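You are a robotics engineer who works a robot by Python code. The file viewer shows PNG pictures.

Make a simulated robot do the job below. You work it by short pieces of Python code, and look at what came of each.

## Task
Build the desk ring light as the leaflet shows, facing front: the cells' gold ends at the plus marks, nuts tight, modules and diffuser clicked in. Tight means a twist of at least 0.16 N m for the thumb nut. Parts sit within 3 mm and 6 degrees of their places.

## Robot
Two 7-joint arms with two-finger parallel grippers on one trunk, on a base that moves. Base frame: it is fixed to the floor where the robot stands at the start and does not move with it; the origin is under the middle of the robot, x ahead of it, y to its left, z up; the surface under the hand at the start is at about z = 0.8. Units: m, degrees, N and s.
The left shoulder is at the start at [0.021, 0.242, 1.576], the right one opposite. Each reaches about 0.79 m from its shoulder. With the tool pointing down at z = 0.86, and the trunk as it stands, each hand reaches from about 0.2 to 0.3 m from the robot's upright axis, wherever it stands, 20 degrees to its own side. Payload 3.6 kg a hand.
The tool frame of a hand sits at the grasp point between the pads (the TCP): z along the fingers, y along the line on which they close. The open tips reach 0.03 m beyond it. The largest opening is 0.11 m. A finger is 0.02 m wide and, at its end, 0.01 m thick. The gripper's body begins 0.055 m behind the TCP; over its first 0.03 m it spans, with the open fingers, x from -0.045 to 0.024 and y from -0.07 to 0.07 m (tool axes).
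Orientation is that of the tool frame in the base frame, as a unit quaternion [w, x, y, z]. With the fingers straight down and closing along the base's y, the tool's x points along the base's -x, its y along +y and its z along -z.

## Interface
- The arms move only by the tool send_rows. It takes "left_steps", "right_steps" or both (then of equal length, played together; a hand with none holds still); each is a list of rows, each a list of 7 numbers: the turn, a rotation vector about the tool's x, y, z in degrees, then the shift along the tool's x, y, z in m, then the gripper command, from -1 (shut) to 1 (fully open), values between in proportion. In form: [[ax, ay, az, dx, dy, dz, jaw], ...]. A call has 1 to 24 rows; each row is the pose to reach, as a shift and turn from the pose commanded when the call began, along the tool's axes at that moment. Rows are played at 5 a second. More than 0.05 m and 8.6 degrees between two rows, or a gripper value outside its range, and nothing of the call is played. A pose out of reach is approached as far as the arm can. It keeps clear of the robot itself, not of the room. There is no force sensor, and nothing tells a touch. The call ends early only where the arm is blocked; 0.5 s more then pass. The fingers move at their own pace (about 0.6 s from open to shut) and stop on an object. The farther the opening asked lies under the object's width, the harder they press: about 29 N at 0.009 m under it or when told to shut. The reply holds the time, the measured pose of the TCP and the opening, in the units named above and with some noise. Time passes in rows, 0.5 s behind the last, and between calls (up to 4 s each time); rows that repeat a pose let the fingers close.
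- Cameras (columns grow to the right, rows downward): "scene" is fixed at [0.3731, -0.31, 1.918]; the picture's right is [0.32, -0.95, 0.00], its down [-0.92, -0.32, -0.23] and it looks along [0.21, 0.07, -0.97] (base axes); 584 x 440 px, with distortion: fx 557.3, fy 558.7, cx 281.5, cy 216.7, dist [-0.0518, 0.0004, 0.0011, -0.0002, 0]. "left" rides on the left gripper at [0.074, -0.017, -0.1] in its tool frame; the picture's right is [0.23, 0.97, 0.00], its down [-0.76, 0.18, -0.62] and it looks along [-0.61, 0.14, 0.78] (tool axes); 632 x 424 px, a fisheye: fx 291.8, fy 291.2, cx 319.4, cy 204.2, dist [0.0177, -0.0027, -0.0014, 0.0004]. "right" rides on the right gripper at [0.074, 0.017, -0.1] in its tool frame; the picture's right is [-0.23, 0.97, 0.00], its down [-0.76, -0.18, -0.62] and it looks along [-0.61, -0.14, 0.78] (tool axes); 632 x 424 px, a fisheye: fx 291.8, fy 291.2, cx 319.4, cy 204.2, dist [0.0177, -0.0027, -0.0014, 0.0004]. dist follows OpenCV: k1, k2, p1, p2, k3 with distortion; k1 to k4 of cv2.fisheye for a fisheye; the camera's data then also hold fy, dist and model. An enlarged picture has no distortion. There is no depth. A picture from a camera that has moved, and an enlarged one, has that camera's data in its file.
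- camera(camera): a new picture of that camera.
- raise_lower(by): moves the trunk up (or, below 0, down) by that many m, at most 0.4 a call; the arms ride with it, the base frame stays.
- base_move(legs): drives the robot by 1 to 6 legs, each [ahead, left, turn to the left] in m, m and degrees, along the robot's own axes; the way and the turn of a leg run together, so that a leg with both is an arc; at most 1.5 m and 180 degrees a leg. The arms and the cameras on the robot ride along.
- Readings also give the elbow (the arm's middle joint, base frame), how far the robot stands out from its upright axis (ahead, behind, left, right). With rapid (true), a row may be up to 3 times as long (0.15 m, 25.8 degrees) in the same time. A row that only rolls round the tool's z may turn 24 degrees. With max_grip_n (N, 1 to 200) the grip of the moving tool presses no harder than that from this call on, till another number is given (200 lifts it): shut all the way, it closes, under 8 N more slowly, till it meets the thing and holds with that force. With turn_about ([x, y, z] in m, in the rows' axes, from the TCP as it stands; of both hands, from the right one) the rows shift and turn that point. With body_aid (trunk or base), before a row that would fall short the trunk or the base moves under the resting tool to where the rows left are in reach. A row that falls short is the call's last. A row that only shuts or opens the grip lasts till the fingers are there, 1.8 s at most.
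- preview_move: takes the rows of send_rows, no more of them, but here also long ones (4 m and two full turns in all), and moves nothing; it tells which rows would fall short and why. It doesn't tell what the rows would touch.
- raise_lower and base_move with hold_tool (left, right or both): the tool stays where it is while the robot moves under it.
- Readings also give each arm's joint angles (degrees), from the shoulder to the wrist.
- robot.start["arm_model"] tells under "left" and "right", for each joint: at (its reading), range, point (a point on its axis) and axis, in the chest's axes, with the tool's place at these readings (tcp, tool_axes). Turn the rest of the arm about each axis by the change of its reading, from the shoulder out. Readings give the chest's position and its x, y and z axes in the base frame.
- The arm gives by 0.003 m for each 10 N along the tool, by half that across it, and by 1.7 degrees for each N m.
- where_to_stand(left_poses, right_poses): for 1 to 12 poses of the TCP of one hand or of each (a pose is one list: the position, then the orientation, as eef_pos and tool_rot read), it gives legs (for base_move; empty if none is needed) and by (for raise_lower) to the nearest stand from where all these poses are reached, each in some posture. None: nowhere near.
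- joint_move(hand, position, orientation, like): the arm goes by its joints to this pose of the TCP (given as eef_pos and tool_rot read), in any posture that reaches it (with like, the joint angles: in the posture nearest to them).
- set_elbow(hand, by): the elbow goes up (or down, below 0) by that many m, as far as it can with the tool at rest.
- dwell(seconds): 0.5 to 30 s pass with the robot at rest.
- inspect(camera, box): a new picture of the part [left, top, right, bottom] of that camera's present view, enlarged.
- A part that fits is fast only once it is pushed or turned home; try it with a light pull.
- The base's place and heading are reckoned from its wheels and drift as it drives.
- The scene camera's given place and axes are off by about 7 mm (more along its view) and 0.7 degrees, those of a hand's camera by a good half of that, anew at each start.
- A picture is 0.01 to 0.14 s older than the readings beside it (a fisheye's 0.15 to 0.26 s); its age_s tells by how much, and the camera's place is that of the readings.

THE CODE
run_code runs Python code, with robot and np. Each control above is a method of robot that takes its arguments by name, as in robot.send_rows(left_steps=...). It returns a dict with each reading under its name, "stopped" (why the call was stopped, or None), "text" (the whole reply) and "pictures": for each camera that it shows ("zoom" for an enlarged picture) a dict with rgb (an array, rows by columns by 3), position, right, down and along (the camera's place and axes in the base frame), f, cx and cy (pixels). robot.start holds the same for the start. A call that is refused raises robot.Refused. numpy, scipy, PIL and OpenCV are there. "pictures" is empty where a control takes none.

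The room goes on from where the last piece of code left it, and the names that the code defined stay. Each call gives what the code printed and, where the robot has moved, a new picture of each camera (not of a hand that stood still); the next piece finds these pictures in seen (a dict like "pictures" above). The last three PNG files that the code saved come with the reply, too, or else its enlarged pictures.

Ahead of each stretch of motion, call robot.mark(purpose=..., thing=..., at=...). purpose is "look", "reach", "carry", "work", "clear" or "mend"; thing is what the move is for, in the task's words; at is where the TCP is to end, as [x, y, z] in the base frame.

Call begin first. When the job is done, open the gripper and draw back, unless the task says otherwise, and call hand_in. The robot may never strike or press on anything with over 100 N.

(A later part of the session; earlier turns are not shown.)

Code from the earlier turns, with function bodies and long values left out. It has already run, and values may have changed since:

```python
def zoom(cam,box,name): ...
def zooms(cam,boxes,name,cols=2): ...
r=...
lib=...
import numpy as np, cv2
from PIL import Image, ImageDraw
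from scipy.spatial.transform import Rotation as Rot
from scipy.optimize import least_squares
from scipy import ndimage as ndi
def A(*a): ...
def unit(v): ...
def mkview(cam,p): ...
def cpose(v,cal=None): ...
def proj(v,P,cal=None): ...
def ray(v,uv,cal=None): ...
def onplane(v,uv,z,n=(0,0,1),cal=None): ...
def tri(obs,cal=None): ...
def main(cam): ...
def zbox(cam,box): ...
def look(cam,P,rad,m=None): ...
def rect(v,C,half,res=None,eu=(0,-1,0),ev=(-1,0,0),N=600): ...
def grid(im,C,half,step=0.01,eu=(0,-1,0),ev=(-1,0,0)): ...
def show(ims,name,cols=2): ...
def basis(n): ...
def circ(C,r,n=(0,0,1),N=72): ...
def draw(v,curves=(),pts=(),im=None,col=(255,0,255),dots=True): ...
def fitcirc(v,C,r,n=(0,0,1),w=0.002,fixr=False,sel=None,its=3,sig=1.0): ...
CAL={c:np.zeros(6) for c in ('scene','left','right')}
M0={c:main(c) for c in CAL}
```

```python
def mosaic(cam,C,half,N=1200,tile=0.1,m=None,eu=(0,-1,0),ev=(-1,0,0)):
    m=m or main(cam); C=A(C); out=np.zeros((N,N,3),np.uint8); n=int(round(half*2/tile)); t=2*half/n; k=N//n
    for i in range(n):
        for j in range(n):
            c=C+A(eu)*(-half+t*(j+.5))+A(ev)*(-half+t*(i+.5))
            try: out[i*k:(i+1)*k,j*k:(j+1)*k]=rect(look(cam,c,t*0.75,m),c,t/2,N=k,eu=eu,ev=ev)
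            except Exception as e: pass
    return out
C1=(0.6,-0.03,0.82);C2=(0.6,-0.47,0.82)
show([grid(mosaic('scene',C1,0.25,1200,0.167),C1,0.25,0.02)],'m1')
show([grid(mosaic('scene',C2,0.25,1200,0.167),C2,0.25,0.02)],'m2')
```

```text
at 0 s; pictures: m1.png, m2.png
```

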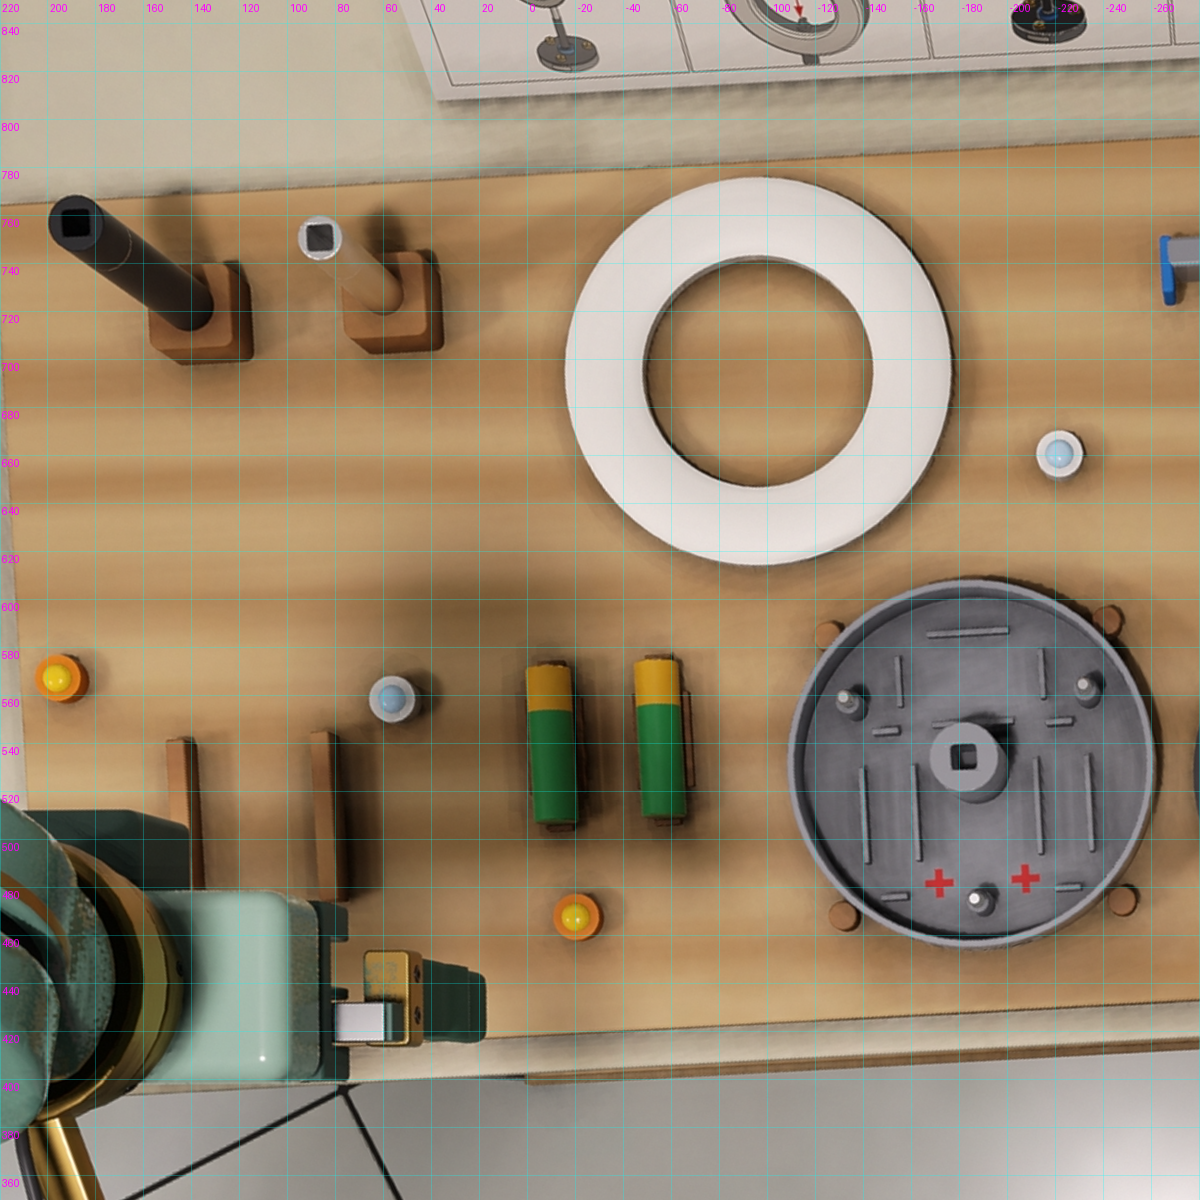

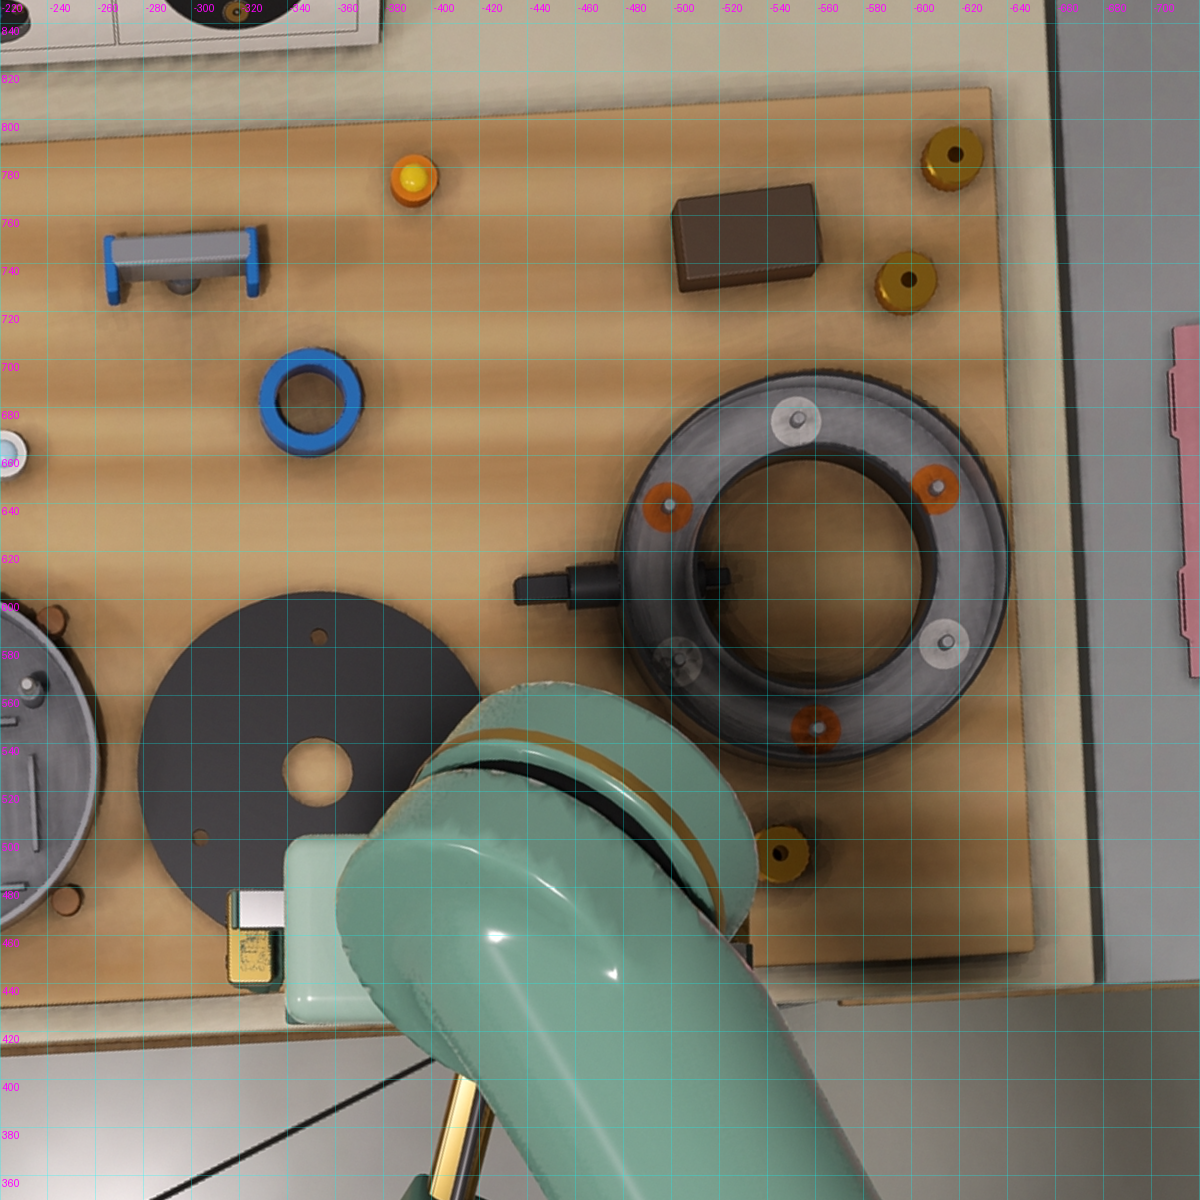

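```python
lib2=r'''
OBS={}   # name -> list of (view, uv, sigma in rad)
def lite(v): return {k:x for k,x in v.items() if k!='rgb'}
def addobs(name,v,uv,sig=0.0006): OBS.setdefault(name,[]).append((lite(v),A(uv),sig))
def addP(name,v,P,sig=0.0004): addobs(name,v,proj(v,P),sig)
PTS={}
EXTRA=[]  # functions (pts,cal)->residual list
def BA(verbose=True,cams=('scene','left','right')):
    names=[n for n in OBS if len(OBS[n])>=2 or n in PTS]
    for n in names:
        if n not in PTS: PTS[n]=tri([(v,uv) for v,uv,s in OBS[n]])[0]
    x0=np.concatenate([CAL[c] for c in cams]+[PTS[n] for n in names])
    pri=np.concatenate([[np.radians(.5)]*3+[.005,.005,.008] if c=='scene' else [np.radians(.3)]*3+[.003,.003,.004] for c in cams])
    Z={c:np.zeros(6) for c in CAL}; rows=[]
    for i,n in enumerate(names):
        for v,uv,s in OBS[n]:
            o,d=ray(v,uv,Z); rows.append((i,cams.index(v['cam']),v['pos'],v['R'],d@v['R'],s))
    I=np.array([r[0] for r in rows]); K=np.array([r[1] for r in rows]); O=np.array([r[2] for r in rows]); RR=np.array([r[3] for r in rows]); D=np.array([r[4] for r in rows]); S=np.array([r[5] for r in rows])
    nc=6*len(cams)
    def core(x):
        c=x[:nc].reshape(-1,6); P=x[nc:].reshape(-1,3)
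        Q=np.einsum('nij,ni->nj',RR,P[I]-O)-c[K,3:]
        Q=np.einsum('nij,ni->nj',Rot.from_rotvec(c[:,:3]).as_matrix()[K],Q); L=np.linalg.norm(Q,axis=1)
        return (Q/L[:,None]-D),L,P,c
    def f(x):
        E,L,P,c=core(x); sg=np.hypot(S,0.0001/L); r=[(E/sg[:,None]).ravel(),x[:nc]/pri]
        pts=dict(zip(names,P)); cal=dict(zip(cams,c))
        for e in EXTRA: r.append(np.atleast_1d(e(pts,cal)))
        return np.concatenate(r)
    o=least_squares(f,x0,loss='soft_l1',f_scale=2.0,x_scale=1e-3)
    E,L,P,c=core(o.x)
    for k,cm in enumerate(cams): CAL[cm]=c[k].copy()
    for n,p in zip(names,P): PTS[n]=p.copy()
    cov=np.linalg.pinv(o.jac.T@o.jac); sd=np.sqrt(np.diag(cov))
    for k,cm in enumerate(cams): print(cm,np.degrees(c[k,:3]).round(2),(c[k,3:]*1000).round(1),'sd',np.degrees(sd[6*k:6*k+3]).round(2),(sd[6*k+3:6*k+6]*1000).round(1))
    e=np.linalg.norm(E,axis=1)*L*1000
    if verbose:
        for i,n in enumerate(names): print('%-9s'%n,P[i],'sd',(sd[nc+3*i:nc+3*i+3]*1000).round(1),' '.join('%s%.1f'%(cams[K[j]][0],e[j]) for j in np.where(I==i)[0]))
    print('rms mm',np.sqrt(np.mean(e**2)).round(2))
'''
open('lib2.py','w').write(lib2); exec(lib2)
def sm(C,px,py): return A(C[0]+0.25-(py+.5)/2400, C[1]+0.25-(px+.5)/2400, C[2])
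S=M0['scene']
for n,C,p in [('plusL',C1,(939,883)),('plusR',C1,(1025,878)),('or1',C1,(575,917)),('wh1',C1,(392,698)),('or2',C1,(57,678)),('wh2',C1,(1059,453)),('silv',C1,(320,237)),
   ('cvh1',C2,(318,637)),('cvh2',C2,(200,837)),('cvc',C2,(317,772)),('nut1',C2,(780,853)),('nut2',C2,(908,279)),('nut3',C2,(955,154)),('or3',C2,(413,178))]:
    addP(n,S,sm(C,*p),0.001)
for cam,box,L in [('right',[295,55,415,165],{'cvh3':(127,307),'cvh2':(443,240),'cvh1':(316,519),'cvc':(295,361)}),
  ('right',[400,45,520,155],{'plusR':(194,257),'plusL':(294,229)}),('right',[195,130,325,230],{'nut1':(182,42),'nut2':(294,566)}),('right',[340,165,440,240],{'or3':(81,489)}),
  ('left',[140,50,250,155],{'plusR':(306,219),'plusL':(413,241)}),('left',[250,70,350,160],{'or1':(337,145),'wh1':(535,535)}),('left',[335,90,435,180],{'or2':(429,536)}),
  ('left',[285,195,385,275],{'silv':(171,395)}),('left',[70,45,160,135],{'cvh3':(239,279),'cvh2':(491,342),'cvh1':(419,500),'cvc':(388,378)}),('left',[30,140,140,200],{'nut2':(149,321),'nut3':(159,381)})]:
    v=zbox(cam,box)
    for n,uv in L.items(): addobs(n,v,uv,0.0015)
BA()
show([np.zeros((8,8,3),np.uint8)],'x')
```

```text
scene [-0.3  -0.34  0.53] [-0.9  1.4  2.6] sd [0.27 0.25 0.24] [4.4 4.6 6.6]
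left [-0.04  0.34  0.04] [0.7 0.2 4.1] sd [0.27 0.28 0.22] [2.7 2.5 3.4]
right [-0.18 -0.14 -0.19] [-1.4  0.9 -3.5] sd [0.28 0.27 0.24] [2.7 2.5 3.5]
plusL     [ 0.4734 -0.1656  0.8202] sd [3.4 2.8 6.2] s0.2 r0.1 l0.1
plusR     [ 0.4753 -0.2015  0.8187] sd [3.4 2.8 6.2] s0.1 r0.1 l0.1
or1       [ 0.4602 -0.0155  0.8254] sd [3.6 3.3 7.7] s0.1 l0.0
wh1       [0.5514 0.0598 0.8239] sd [4.4 4.1 7.8] s0.1 l0.0
or2       [0.5607 0.1986 0.8254] sd [4.9 5.8 8.6] s0.3 l0.1
silv      [0.714  0.0572 0.9071] sd [5.4 4.  6. ] s0.3 l0.1
cvh1      [ 0.5743 -0.3475  0.818 ] sd [4.2 3.3 6.5] s0.2 r0.1 l0.0
cvh2      [ 0.4916 -0.2976  0.8176] sd [3.6 3.  6.3] s0.0 r0.0 l0.0
cvc       [ 0.5184 -0.3464  0.8169] sd [3.8 3.2 6.5] s0.1 r0.2 l0.2
nut1      [ 0.4819 -0.5364  0.8282] sd [4.  4.9 8.6] s0.0 r0.0
nut2      [ 0.7173 -0.5906  0.8267] sd [5.9 5.4 7.4] s0.3 r0.5 l0.6
nut3      [ 0.7685 -0.6102  0.8271] sd [6.5 5.7 7.8] s0.0 l0.0
or3       [ 0.7623 -0.3878  0.8232] sd [6.2 3.7 7.6] s0.1 r0.0
cvh3      [ 0.4897 -0.3946  0.8181] sd [3.7 3.4 6.6] r0.1 l0.1
rms mm 0.18
at 0 s; pictures: x.png
```

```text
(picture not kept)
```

```python
lib3=r'''
# nominal mounts (tool axes)
def qR(q): return Rot.from_quat([q[1],q[2],q[3],q[0]]).as_matrix()
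def Rq(R): q=Rot.from_matrix(R).as_quat(); return [float(q[3]),float(q[0]),float(q[1]),float(q[2])]
'''
exec(lib3)
for h in ('left','right'):
    Rt=qR(robot.start[h+'_tool_rot']); pt=A(robot.start[h+'_eef_pos']); v=M0[h]
    print(h,Rt.T@(v['pos']-pt)); print((Rt.T@v['R']).T)
    ims=[]
    for s in (-1,1):
        P=pt+Rt@A(0,s*0.055,0.015)
        z=look(h,P,0.03,v)
        cs=[np.array([pt+Rt@A(x,s*0.055,zz) for x,zz in [(-.01,-.02),(-.01,.03),(.01,.03),(.01,-.02)]]),np.array([pt+Rt@A(x,s*yy,.03) for x,yy in [(-.01,.055),(-.01,.065),(.01,.065),(.01,.055)]])]
        ims.append(draw(z,cs,[pt+Rt@A(0,s*.055,0)],dots=False))
    show(ims,'f'+h)
```

```text
left [ 0.0753 -0.0174 -0.1009]
[[ 0.2291  0.9734  0.0033]
 [-0.7611  0.1813 -0.6228]
 [-0.6069  0.1402  0.7823]]
right [ 0.0742  0.0169 -0.0992]
[[-0.2265  0.974  -0.0006]
 [-0.7621 -0.1776 -0.6226]
 [-0.6065 -0.1405  0.7826]]
at 0 s; pictures: fleft.png, fright.png
```

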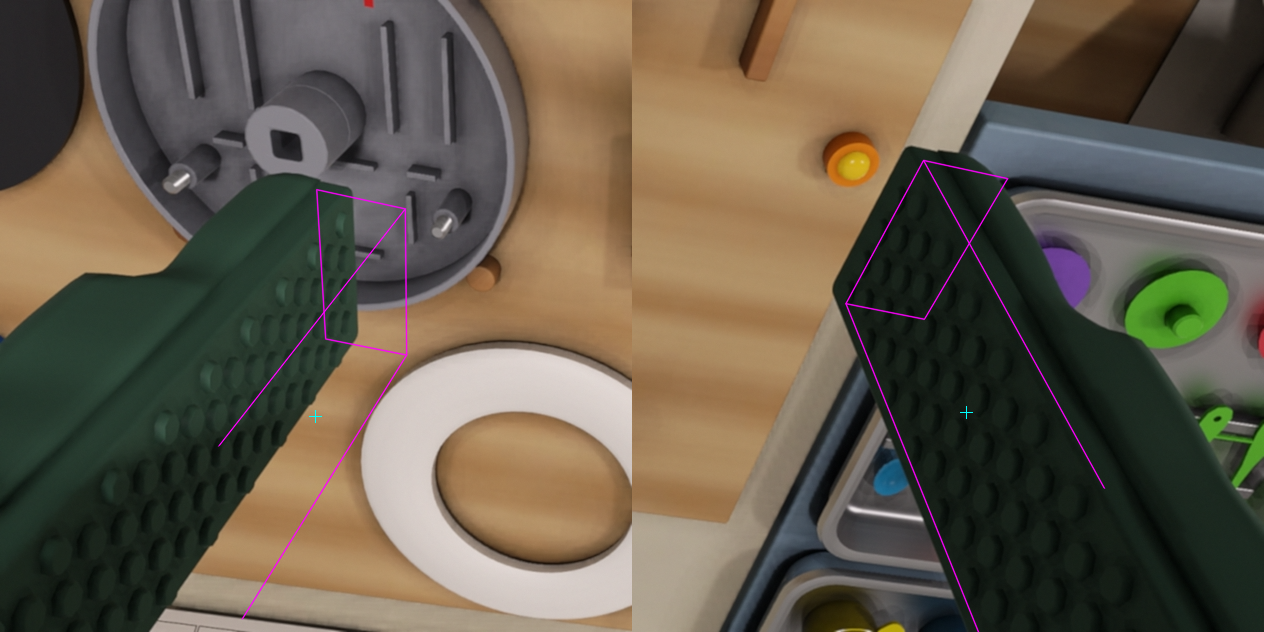

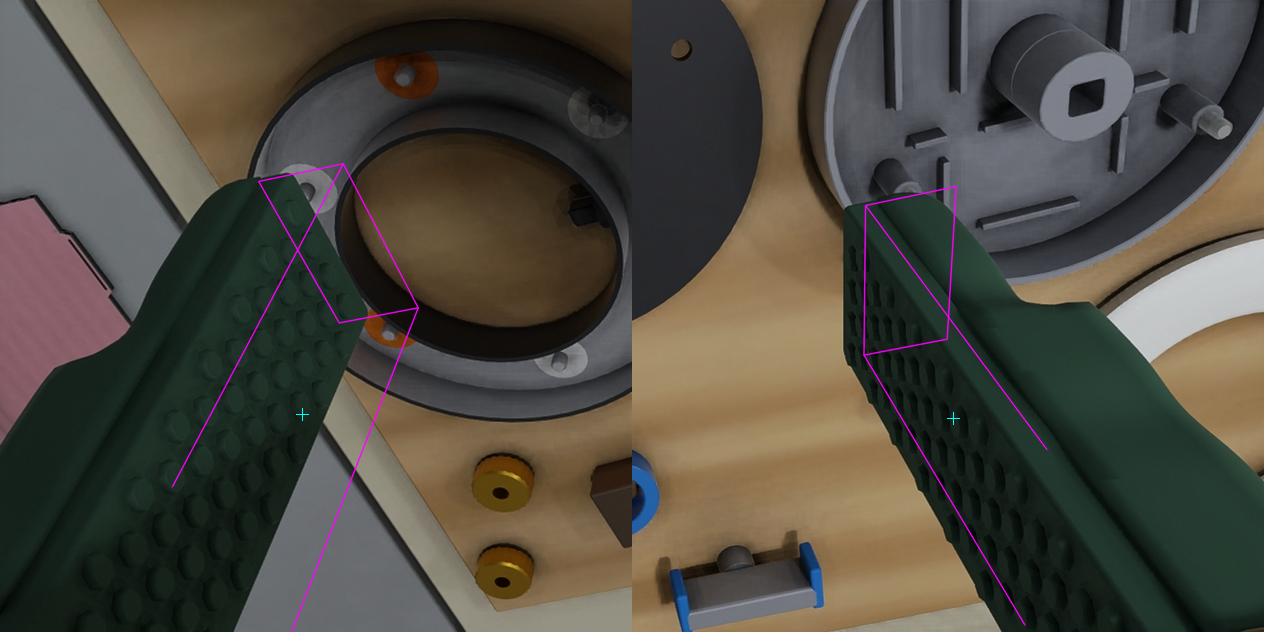

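```python
lib3+=r'''
def mount(h):
    s=1 if h=='right' else -1; az=np.radians(13.11)*s; t=np.radians(38.5)
    e=A(np.cos(az),np.sin(az),0); r=A(-np.sin(az),np.cos(az),0); al=-np.sin(t)*e+A(0,0,np.cos(t))
    return e*0.076+A(0,0,-0.1), np.stack([r,np.cross(al,r),al],1)
def toolpose(v):
    pm,Rm=mount(v['cam']); Rt=v['R']@Rm.T; return v['pos']-Rt@pm,Rt
def gam(im,g=0.55): return (255*(im/255.)**g).astype(np.uint8)
def ticks(im,step=50):
    I=Image.fromarray(im.copy()); D=ImageDraw.Draw(I,'RGBA')
    for g in range(0,max(im.shape),step):
        D.line([(g,0),(g,im.shape[0])],fill=(0,255,255,50)); D.line([(0,g),(im.shape[1],g)],fill=(0,255,255,50)); D.text((g+2,2),str(g),fill=(255,0,255,255)); D.text((2,g+2),str(g),fill=(255,0,255,255))
    return np.array(I)
'''
exec(lib3); open('lib3.py','w').write(lib3)
FT={}
ims=[]
for h in ('left','right'):
    pt,Rt=toolpose(M0[h]); print(h,pt,Rt.round(4).tolist())
    for s in (-1,1):
        z=look(h,pt+Rt@A(0,s*0.057,0.026),0.014,M0[h]); FT[h,s]=z; print(z['f'])
        ims.append(ticks(gam(z['rgb'])))
show(ims,'ft')
```

```text
left [ 0.4111 -0.0039  1.1633] [[-1.0, -0.0004, -0.0008], [-0.0004, 1.0, -0.0011], [0.0008, -0.0011, -1.0]]
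2357.6
2357.6
right [ 0.4258 -0.3778  1.1407] [[-1.0, -0.0003, 0.0002], [-0.0003, 1.0, 0.0006], [-0.0002, 0.0006, -1.0]]
2357.6
2357.6
at 0 s; pictures: ft.png
```

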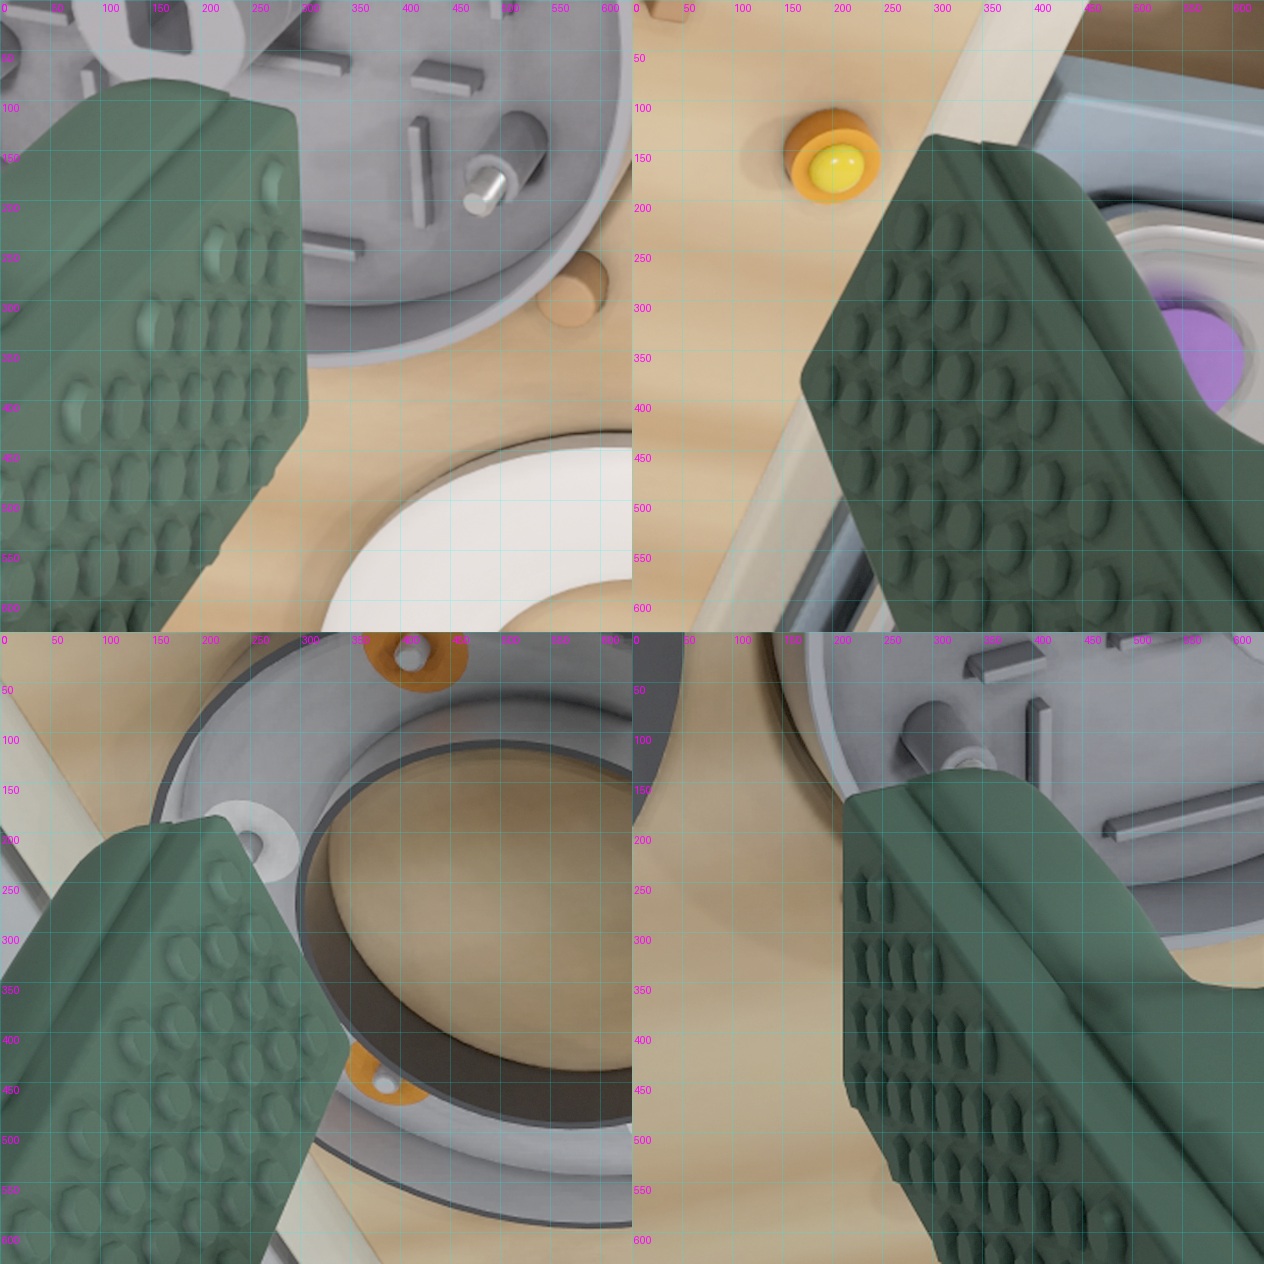

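```python
FC=[('left',-1,1,(295,110)),('left',-1,-1,(309,418)),('left',1,1,(295,132)),('left',1,-1,(166,380)),('right',-1,1,(226,181)),('right',-1,-1,(351,413)),('right',1,1,(211,164)),('right',1,-1,(211,456))]
PTS['fing']=A(.01,.0555,.03); OBS['fing']=[]
def e_fing(pts,cal):
    g=pts['fing']; r=list((g-A(.01,.0555,.03))/0.0007)
    for h,s,sx,uv in FC:
        v=FT[h,s]; pt,Rt=toolpose(v); r+=list((proj(v,pt+Rt@(g*A(sx,s,1)),cal)-uv)/4.0)
    return np.array(r)
EXTRA.append(e_fing)
BA(); print(e_fing(PTS,CAL))
show([np.zeros((8,8,3),np.uint8)],'x')
```

```text
scene [-0.2  -0.48  0.43] [-1.6  1.   4. ] sd [0.24 0.22 0.16] [4.3 4.5 4.2]
left [ 0.06  0.49 -0.02] [3.9 1.6 6.3] sd [0.21 0.22 0.11] [0.7 0.7 1.6]
right [-0.25 -0.02 -0.19] [ 2.1 -0.5 -1.1] sd [0.23 0.25 0.12] [0.8 0.8 1.7]
plusL     [ 0.475  -0.1615  0.8178] sd [1.7 1.3 3.3] s0.2 r0.0 l0.0
plusR     [ 0.4769 -0.1975  0.8164] sd [1.7 1.3 3.3] s0.1 r0.1 l0.1
or1       [ 0.4613 -0.0111  0.8229] sd [2.  1.3 5.5] s0.1 l0.0
wh1       [0.5527 0.0647 0.8214] sd [2.8 2.  5.7] s0.1 l0.0
or2       [0.5617 0.204  0.8228] sd [3.3 3.7 6.7] s0.3 l0.1
silv      [0.7155 0.0623 0.9048] sd [3.3 1.9 3.8] s0.3 l0.1
cvh1      [ 0.5763 -0.3435  0.8155] sd [2.3 1.5 4. ] s0.2 r0.1 l0.0
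cvh2      [ 0.4934 -0.2936  0.8154] sd [1.8 1.3 3.6] s0.1 r0.0 l0.0
cvc       [ 0.5203 -0.3424  0.8146] sd [2.  1.4 3.9] s0.1 r0.1 l0.2
nut1      [ 0.4844 -0.533   0.8242] sd [2.5 3.2 6.9] s0.1 r0.0
nut2      [ 0.7201 -0.5866  0.8237] sd [3.9 3.3 5.2] s0.3 r0.5 l0.7
nut3      [ 0.7715 -0.6061  0.8241] sd [4.3 3.6 5.9] s0.0 l0.0
or3       [ 0.7648 -0.3835  0.8205] sd [3.9 2.  5.1] s0.1 r0.1
cvh3      [ 0.4915 -0.3906  0.816 ] sd [2.  1.5 4.1] r0.1 l0.2
fing      [0.0097 0.0558 0.0299] sd [0.1 0.6 0.7] 
rms mm 0.2
[-0.4384  0.4693 -0.1308  0.2411 -0.0021 -0.303   0.5646  0.1712 -0.1138 -0.0845 -0.3931 -0.3397 -0.2875  0.4382  0.0968  0.0354  0.5006 -0.0007 -0.4457]
at 0 s; pictures: x.png
```

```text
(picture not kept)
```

```python
def mfit(name,C,r,cams,n=(0,0,1),w=0.002,rad=None,ms=None,add=True,ims=None,sel=None,sig=0.0003,**k):
    C=A(C); vs=[look(c,C,rad or r*1.2+0.006,(ms or {}).get(c)) for c in cams]
    for it in range(2):
        fs=[fitcirc(v,C,r,n,w,sel=(sel or {}).get(v['cam']),**k) for v in vs]
        ob=[(v,proj(v,f[0])) for v,f in zip(vs,fs)]
        if len(vs)>1: X,e=tri(ob)
        else: X,e=fs[0][0],[0]
        rs=[f[1]*((X-cpose(v)[0])@A(n))/((f[0]-cpose(v)[0])@A(n)) for v,f in zip(vs,fs)]
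        C=X; r=float(np.mean(rs)); w=min(w,0.001)
    print('%-8s'%name,X,'r',(A(rs)*1000).round(2),'err',e,'inl',[round(float(f[2]),2) for f in fs])
    if add:
        for (v,uv),f in zip(ob,fs):
            if f[2]>0.3: addobs(name,v,uv,sig)
    if ims is not None:
        for v,f in zip(vs,fs): ims.append(cv2.resize(draw(v,[circ(f[0],f[1],n,48)]),None,fx=0.66,fy=0.66,interpolation=cv2.INTER_AREA))
    return X,r
# rough heights first
vl=zbox('left',[140,50,250,155]); vr=zbox('right',[400,45,520,155])
def t3(pl,pr,ps=None):
    o=[(vl,pl),(vr,pr)]
    if ps is not None: o.append((S,ps))
    return tri(o)
print('boss',t3((329,403),(282,395)))
print('studF',t3((321,219),(281,232)))
print('studL',t3((487,491),(394,422)))
print('peg',t3((166,160),(86,260)))
print('peg',t3((528,232),(420,163)))
print('studR',onplane(vl,(210,445),0.85))
show([np.zeros((8,8,3),np.uint8)],'x')
```

```text
boss (array([ 0.5219, -0.1774,  0.8584]), [0.08, 0.08])
studF (array([ 0.4661, -0.1799,  0.848 ]), [0.09, 0.09])
studL (array([ 0.5476, -0.1276,  0.8476]), [0.23, 0.23])
peg (array([ 0.4677, -0.2396,  0.8201]), [0.0, 0.0])
peg (array([ 0.4614, -0.1217,  0.8224]), [0.17, 0.17])
studR [ 0.5512 -0.223   0.85  ]
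at 0 s; pictures: x.png
```

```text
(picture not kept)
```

```python
G={}; ims=[]; al=('scene','left','right')
G['boss']=mfit('boss',(0.5219,-0.1774,0.8584),0.0135,al,ms=M0,ims=ims,w=0.0015)
G['rim']=mfit('rim',(0.5219,-0.1774,0.836),0.0725,al,ms=M0,ims=ims,w=0.0015,add=False)
G['cover']=mfit('cover',(0.5203,-0.3424,0.815),0.0745,al,ms=M0,ims=ims)
G['blue']=mfit('blue',(0.675,-0.345,0.824),0.0205,('scene','right'),ms=M0,ims=ims)
G['blueI']=mfit('blueI',G['blue'][0],0.0145,('scene','right'),ms=M0,add=False,w=0.001)
G['diffO']=mfit('diffO',(0.686,-0.094,0.82),0.080,('scene','left'),ms=M0,ims=ims,add=False)
G['diffI']=mfit('diffI',(0.686,-0.094,0.82),0.048,('scene','left'),ms=M0,ims=ims,add=False)
show(ims,'c1',3)
```

```text
boss     [ 0.5219 -0.1773  0.8583] r [13.88 13.98 13.92] err [0.22, 0.2, 0.04] inl [0.6, 0.57, 0.5]
rim      [ 0.5218 -0.1774  0.8379] r [72.14 71.93 71.92] err [0.11, 0.05, 0.08] inl [0.62, 0.53, 0.57]
cover    [ 0.5203 -0.3425  0.8153] r [75.14 75.82 75.23] err [0.18, 0.17, 0.17] inl [0.41, 0.23, 0.47]
blue     [ 0.6739 -0.3441  0.8266] r [18.61 19.51] err [0.13, 0.13] inl [0.27, 0.19]
blueI    [ 0.6731 -0.3442  0.8275] r [14.46 14.13] err [0.06, 0.06] inl [0.18, 0.17]
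diffO    [ 0.6858 -0.0932  0.8193] r [79.77 79.66] err [0.13, 0.13] inl [0.16, 0.14]
diffI    [ 0.6859 -0.0925  0.8215] r [48.62 48.46] err [0.25, 0.25] inl [0.12, 0.17]
at 0 s; pictures: none, as the robot has not moved
```

View /workdir/runs/start0/c1.png

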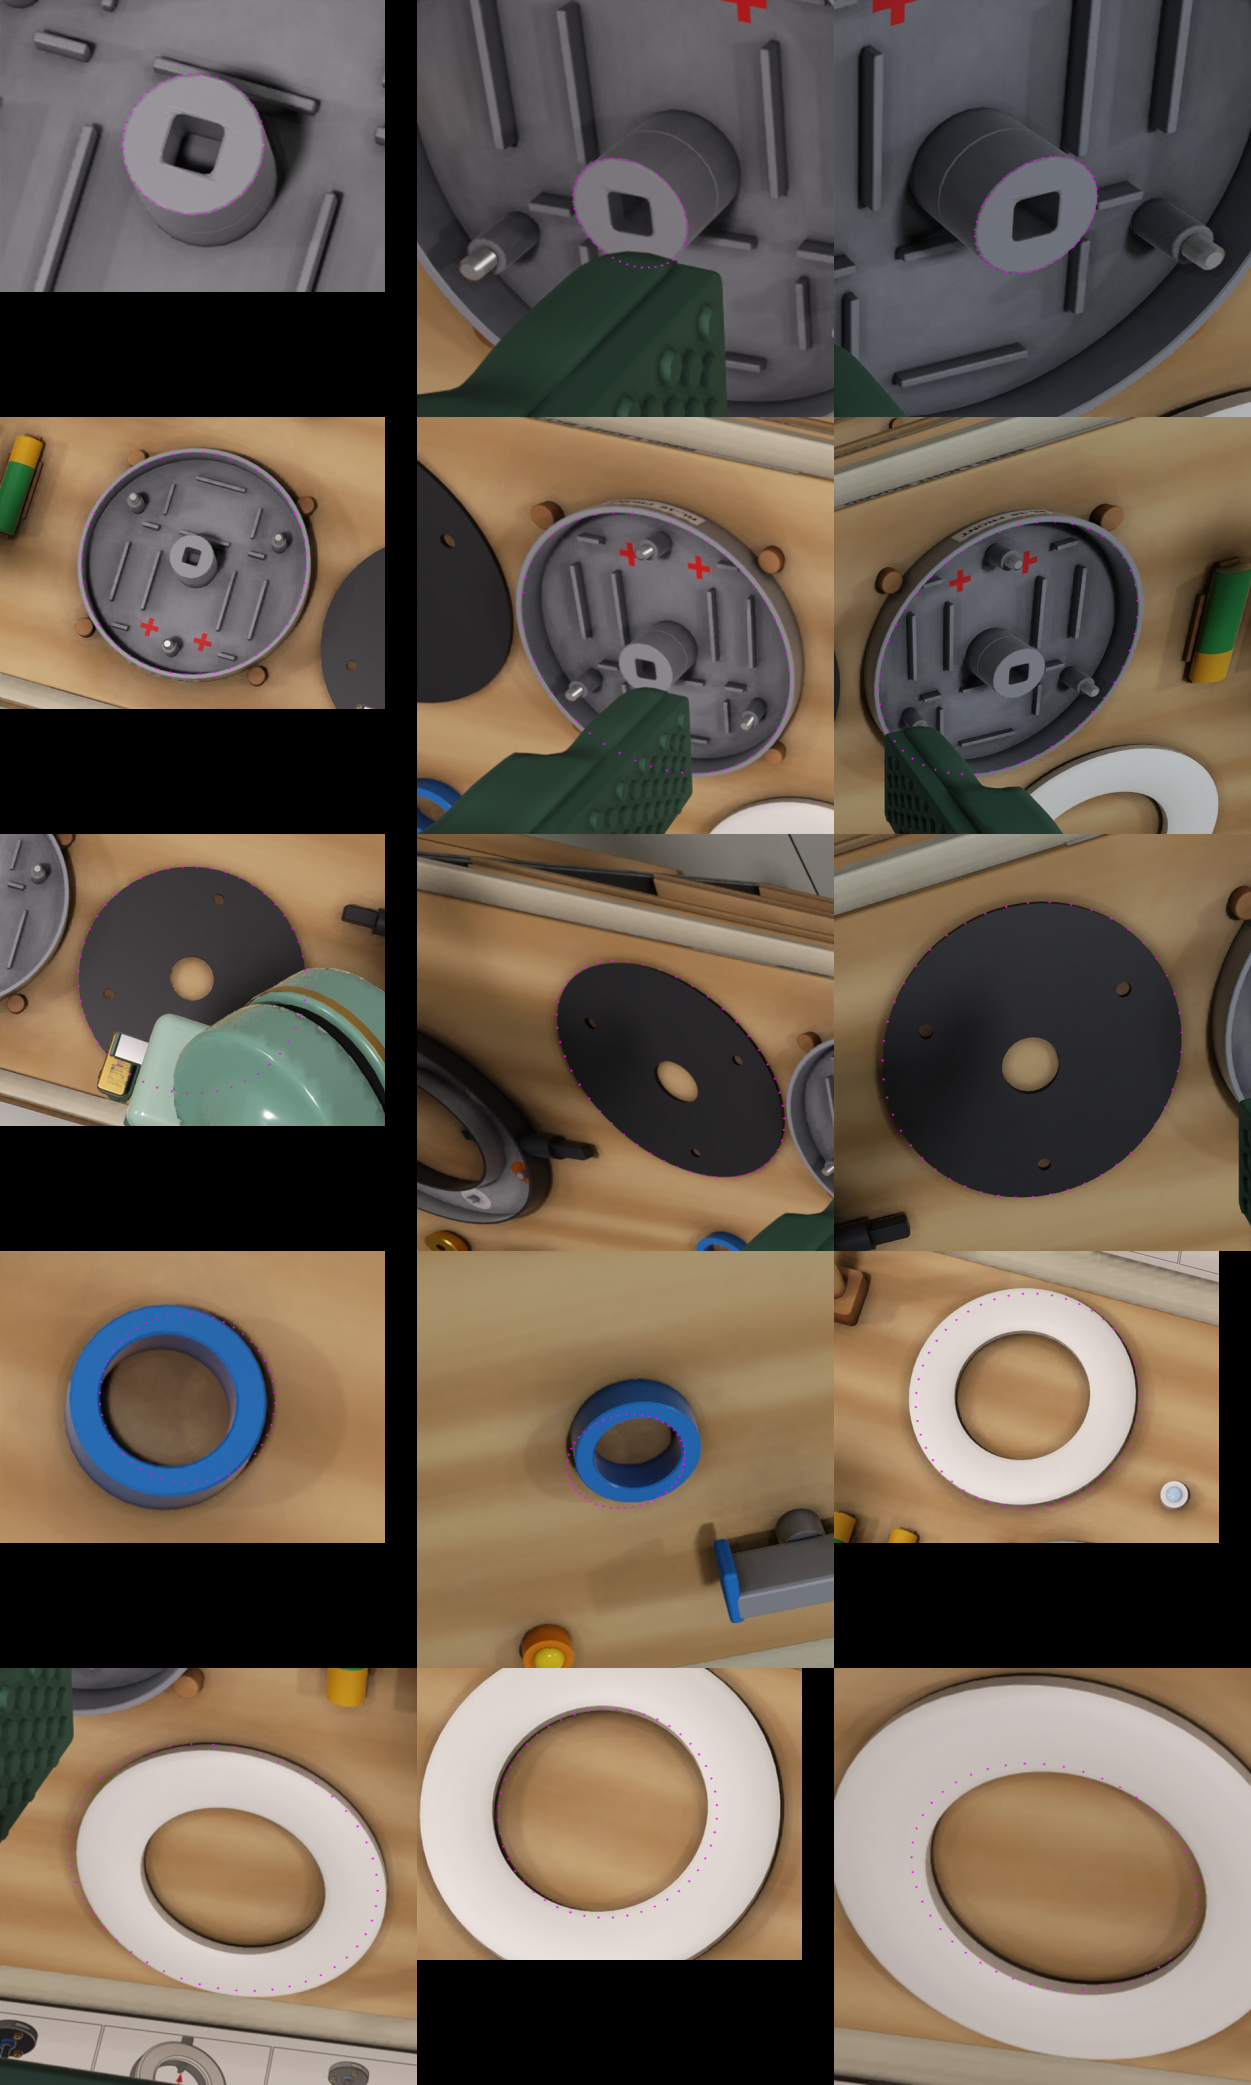

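```python
lib3+=r'''
def coarse(v,C,r,n=(0,0,1),rng=0.004,sel=None):
    a,b=basis(n); px=np.linalg.norm(A(C)-v['pos'])/v['f']; res=max(px,r/150); half=r+rng+4*res; N=int(2*half/res)|1; res=2*half/N
    im=cv2.GaussianBlur(rect(v,C,half,eu=a,ev=b,N=N).astype(np.float32),(0,0),1.0)
    gx=cv2.Sobel(im,cv2.CV_32F,1,0); gy=cv2.Sobel(im,cv2.CV_32F,0,1)
    th=np.linspace(0,2*np.pi,90,endpoint=False)
    if sel is not None: th=th[sel(np.cos(th)[:,None]*a+np.sin(th)[:,None]*b)]
    k=int(rng/res); Sx=np.zeros((2*k+1,2*k+1)); c=(N-1)//2
    for t in th:
        i=c+int(round(r/res*np.sin(t))); j=c+int(round(r/res*np.cos(t)))
        Sx+=np.sqrt(np.linalg.norm(gx[i-k:i+k+1,j-k:j+k+1]*np.cos(t)+gy[i-k:i+k+1,j-k:j+k+1]*np.sin(t),axis=-1))
    i,j=np.unravel_index(Sx.argmax(),Sx.shape)
    return A(C)+a*(j-k)*res+b*(i-k)*res
def cfit(v,C,r,n=(0,0,1),rng=0.004,w=0.001,sel=None,fixr=False):
    if rng: C=coarse(v,C,r,n,rng,sel)
    return fitcirc(v,C,r,n,w,sel=sel,fixr=fixr)
def mfit(name,C,r,cams,n=(0,0,1),w=0.001,rng=0.004,rad=None,ms=None,add=True,ims=None,sel=None,sig=0.0003,fixr=False,crop=True):
    C=A(C); vs=[look(c,C,rad or r*1.1+0.006,(ms or {}).get(c)) for c in cams]
    for it in range(2):
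        fs=[cfit(v,C,r,n,rng if it==0 else 0,w,sel=(sel or {}).get(v['cam']),fixr=fixr) for v in vs]
        ob=[(v,proj(v,f[0])) for v,f in zip(vs,fs)]
        if len(vs)>1: X,e=tri(ob)
        else: X,e=fs[0][0],[0]
        rs=[f[1]*((X-cpose(v)[0])@A(n))/((f[0]-cpose(v)[0])@A(n)) for v,f in zip(vs,fs)]
        C=X
        if not fixr: r=float(np.mean(rs))
    print('%-8s'%name,X,'r',(A(rs)*1000).round(2),'err',e,'inl',[round(float(f[2]),2) for f in fs])
    if add:
        for (v,uv),f in zip(ob,fs):
            if f[2]>0.3: addobs(name,v,uv,sig)
    if ims is not None:
        for v,f in zip(vs,fs): ims.append(cropc(draw(v,[circ(f[0],f[1],n,36)]),proj(v,circ(f[0],f[1]*1.3+0.002,n))))
    return X,r
def cropc(im,uv,N=300):
    c=(uv.max(0)+uv.min(0))/2; s=(uv.max(0)-uv.min(0)).max()/N
    if s>1.3: im=cv2.GaussianBlur(im,(0,0),0.4*s)
    Mx=np.array([[s,0,c[0]-s*N/2],[0,s,c[1]-s*N/2]]); return cv2.warpAffine(im,Mx,(N,N),flags=cv2.INTER_CUBIC|cv2.WARP_INVERSE_MAP)
'''
lib=lib.replace("inl=abs(res)<w/5","inl=abs(res)<max(0.00012,0.9*np.linalg.norm(C-v['pos'])/v['f'])")
exec(lib); exec(lib3); open('lib.py','w').write(lib); open('lib3.py','w').write(lib3)
Z0={c:np.zeros(6) for c in CAL}
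def fm(C,px,py,z): return onplane(S,proj(S,sm(C,px,py),Z0),z)
ims=[]
G['blue']=mfit('blue',fm(C2,310,399,0.826),0.021,('scene','right'),ms=M0,ims=ims)
G['blueI']=mfit('blueI',G['blue'][0],0.0145,('scene','right'),ms=M0,add=False,rng=0,ims=ims)
G['diffO']=mfit('diffO',fm(C1,758,371,0.821),0.080,('scene','left'),ms=M0,ims=ims)
G['diffI']=mfit('diffI',G['diffO'][0],0.048,('scene','left'),ms=M0,ims=ims,add=False,rng=0)
for n,p,C,cs in [('o1',(577,917),C1,al),('o2',(59,678),C1,al[:2]),('o3',(414,178),C2,al[::2]),('w1',(392,698),C1,al),('w2',(1059,453),C1,al[:1])]:
    G[n]=mfit(n,fm(C,*p,0.822),0.0093,cs,ms=M0,ims=ims,rng=0.002)
G['w3']=mfit('w3',onplane(zbox('left',[335,90,435,180]),(425,255),0.822),0.0093,('left',),ms=M0,ims=ims,rng=0.002)
show(ims,'c1',5)
```

```text
blue     [ 0.6727 -0.3401  0.8244] r [20.99 20.9 ] err [0.2, 0.2] inl [0.97, 0.97]
blueI    [ 0.6727 -0.3401  0.8244] r [14.49 14.46] err [0.17, 0.17] inl [0.97, 0.96]
diffO    [ 0.6869 -0.0884  0.8221] r [80.12 79.95] err [0.05, 0.05] inl [1.0, 0.95]
diffI    [ 0.6869 -0.0884  0.8221] r [47.98 47.9 ] err [0.0, 0.0] inl [1.0, 0.99]
o1       [ 0.4616 -0.0111  0.8216] r [9.47 9.48 9.46] err [0.25, 0.16, 0.14] inl [0.97, 0.98, 1.0]
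o2       [0.562  0.2038 0.8224] r [9.45 9.43] err [0.22, 0.22] inl [0.96, 0.99]
o3       [ 0.7653 -0.3838  0.8192] r [9.51 9.47] err [0.2, 0.2] inl [0.94, 0.97]
w1       [0.5527 0.0649 0.8214] r [9.48 9.5  9.45] err [0.22, 0.2, 0.1] inl [0.97, 1.0, 1.0]
w2       [ 0.6519 -0.2133  0.822 ] r [9.49] err [0] inl [0.99]
w3       [0.4788 0.1654 0.822 ] r [9.49] err [0] inl [0.9]
at 0 s; pictures: c1.png
```

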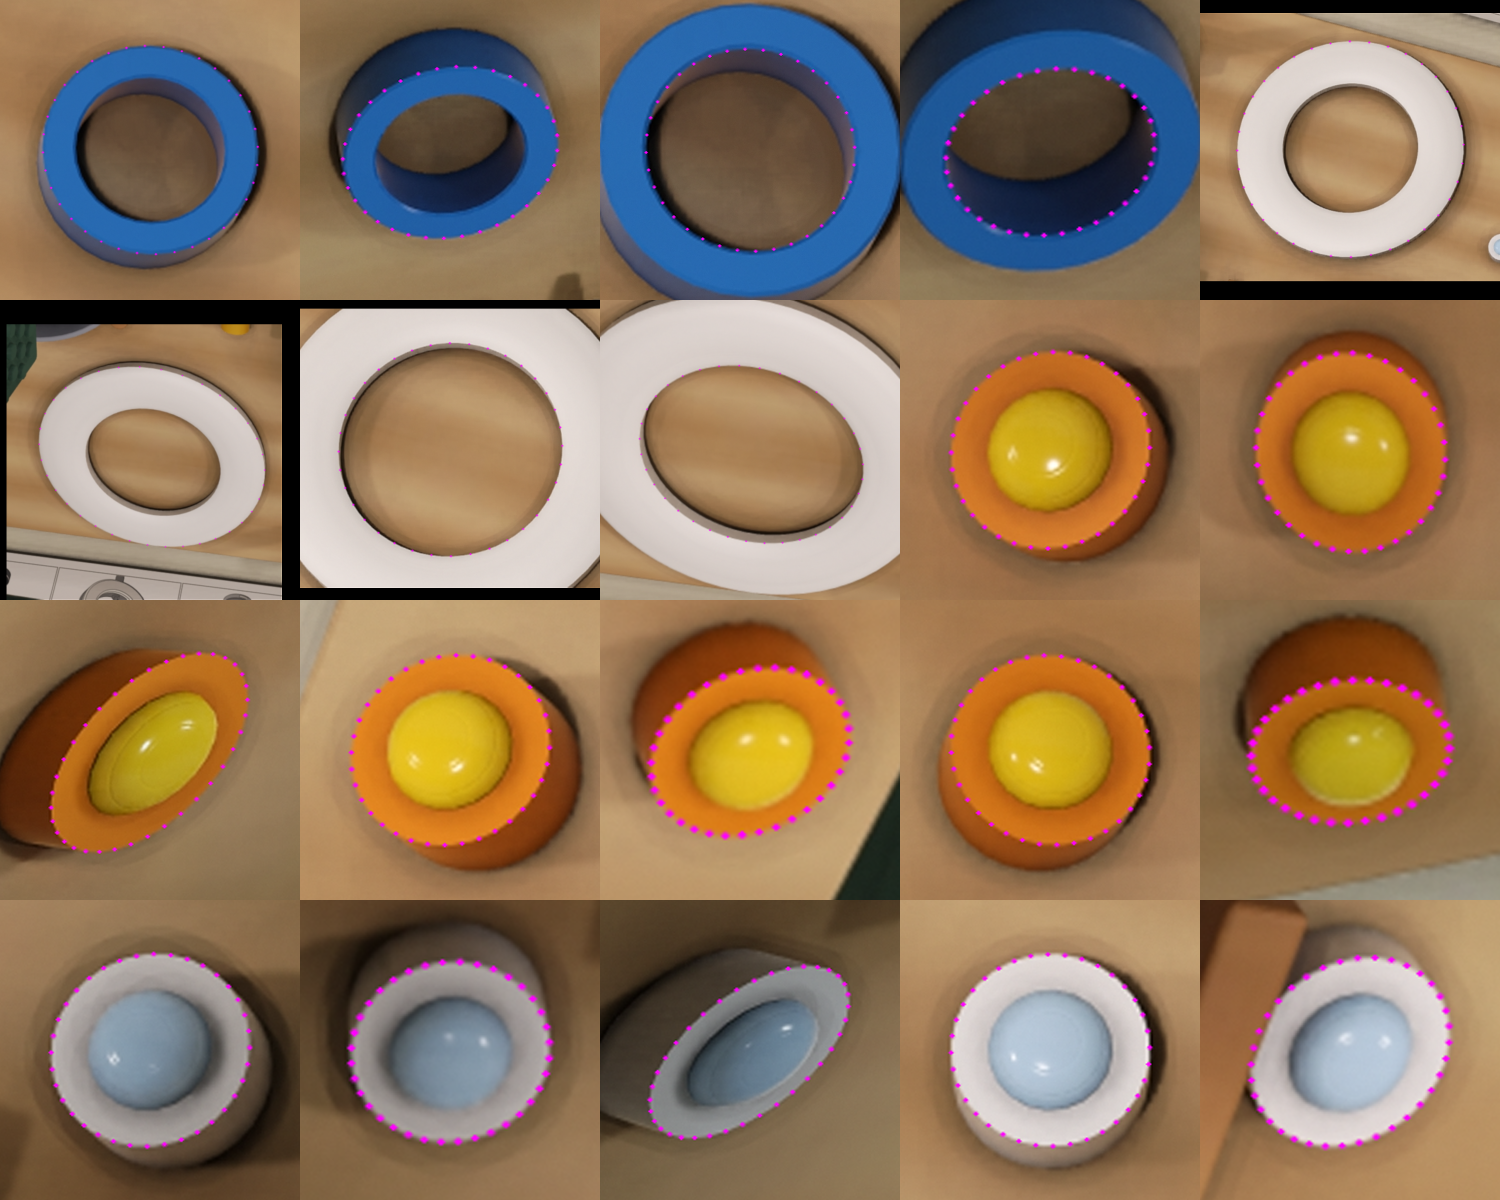

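```python
for n in ['or1','or2','or3','wh1','wh2','cvc','cover','blue']:
    if n in ('cover','blue'): continue
    OBS.pop(n,None); PTS.pop(n,None)
OBS.pop('cover',None)
ims=[]
for n,cs in [('nut1',al),('nut2',al),('nut3',al)]:
    p=PTS.pop(n); OBS.pop(n); G[n]=mfit(n,p,0.0032,cs,ms=M0,ims=ims,rng=0.0015,w=0.0008)
p=PTS.pop('silv'); OBS.pop('silv'); G['silv']=mfit('silv',p,0.008,al[:2],ms=M0,ims=ims,rng=0.002)
G['blk']=mfit('blk',fm(C1,76,222,0.925),0.010,al[:2],ms=M0,ims=ims,rng=0.008,add=False)
G['ringO']=mfit('ringO',fm(C2,816,566,0.836),0.081,al,ms=M0,ims=ims,add=False)
G['ringI']=mfit('ringI',G['ringO'][0],0.047,al,ms=M0,ims=ims,add=False,rng=0.002)
show(ims,'c1',5)
ims=[]
for n,p in [('pa',(667,507)),('pb',(796,421)),('pc',(935,489)),('pd',(944,643)),('pe',(815,729)),('pf',(677,661))]:
    G[n]=mfit(n,fm(C2,*p,0.815),0.0102,al[::2],ms=M0,ims=ims,rng=0.003,add=False)
for n in ['cvh1','cvh2','cvh3']:
    p=PTS.pop(n); OBS.pop(n); G[n]=mfit(n,p,0.0033,('scene','right') if n!='cvh3' else ('right',),ms=M0,ims=ims,rng=0.001,w=0.0008,add=False)
G['cvc']=mfit('cvc',G['cover'][0],0.0145,('scene','right'),ms=M0,ims=ims,rng=0.001,add=False)
show(ims,'c2',5)
```

```text
nut1     [ 0.4843 -0.5326  0.8257] r [3.36 3.37 3.38] err [0.3, 0.17, 0.34] inl [0.97, 1.0, 1.0]
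nut2     [ 0.7198 -0.5867  0.8244] r [3.39 3.34 3.33] err [0.28, 0.31, 0.56] inl [1.0, 1.0, 1.0]
nut3     [ 0.7711 -0.6062  0.8241] r [3.39 3.33 3.32] err [0.29, 0.36, 0.62] inl [1.0, 1.0, 1.0]
silv     [0.7152 0.0622 0.9057] r [8.44 8.54] err [0.07, 0.07] inl [0.98, 0.86]
blk      [0.7112 0.142  0.9359] r [10.35 10.37] err [0.12, 0.12] inl [0.66, 0.5]
ringO    [ 0.5999 -0.5473  0.8321] r [81.39 81.2  81.41] err [0.14, 0.29, 0.36] inl [0.53, 0.44, 0.4]
ringI    [ 0.5992 -0.5471  0.8339] r [46.58 46.8  46.96] err [0.27, 0.21, 0.26] inl [0.33, 0.58, 0.23]
pa       [ 0.6297 -0.4889  0.8135] r [10.49 10.47] err [0.24, 0.24] inl [1.0, 0.99]
pb       [ 0.6652 -0.5426  0.813 ] r [10.42 10.4 ] err [0.27, 0.27] inl [0.91, 0.78]
pc       [ 0.6366 -0.6002  0.8128] r [10.49 10.48] err [0.26, 0.26] inl [0.84, 0.6]
pd       [ 0.5723 -0.6038  0.8131] r [10.41 10.41] err [0.23, 0.23] inl [1.0, 0.68]
pe       [ 0.537  -0.5502  0.8134] r [10.48 10.49] err [0.23, 0.23] inl [0.98, 0.74]
pf       [ 0.5656 -0.4927  0.8138] r [10.42 10.43] err [0.24, 0.24] inl [0.84, 0.72]
cvh1     [ 0.5762 -0.3435  0.8162] r [3.05 3.55] err [0.16, 0.16] inl [0.64, 0.83]
cvh2     [ 0.4926 -0.2938  0.8181] r [3.39 3.54] err [0.04, 0.04] inl [0.76, 0.88]
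cvh3     [ 0.4916 -0.3904  0.816 ] r [3.55] err [0] inl [0.93]
cvc      [ 0.5201 -0.3426  0.8168] r [14.13 14.55] err [0.19, 0.19] inl [0.62, 0.77]
at 0 s; pictures: c1.png, c2.png
```

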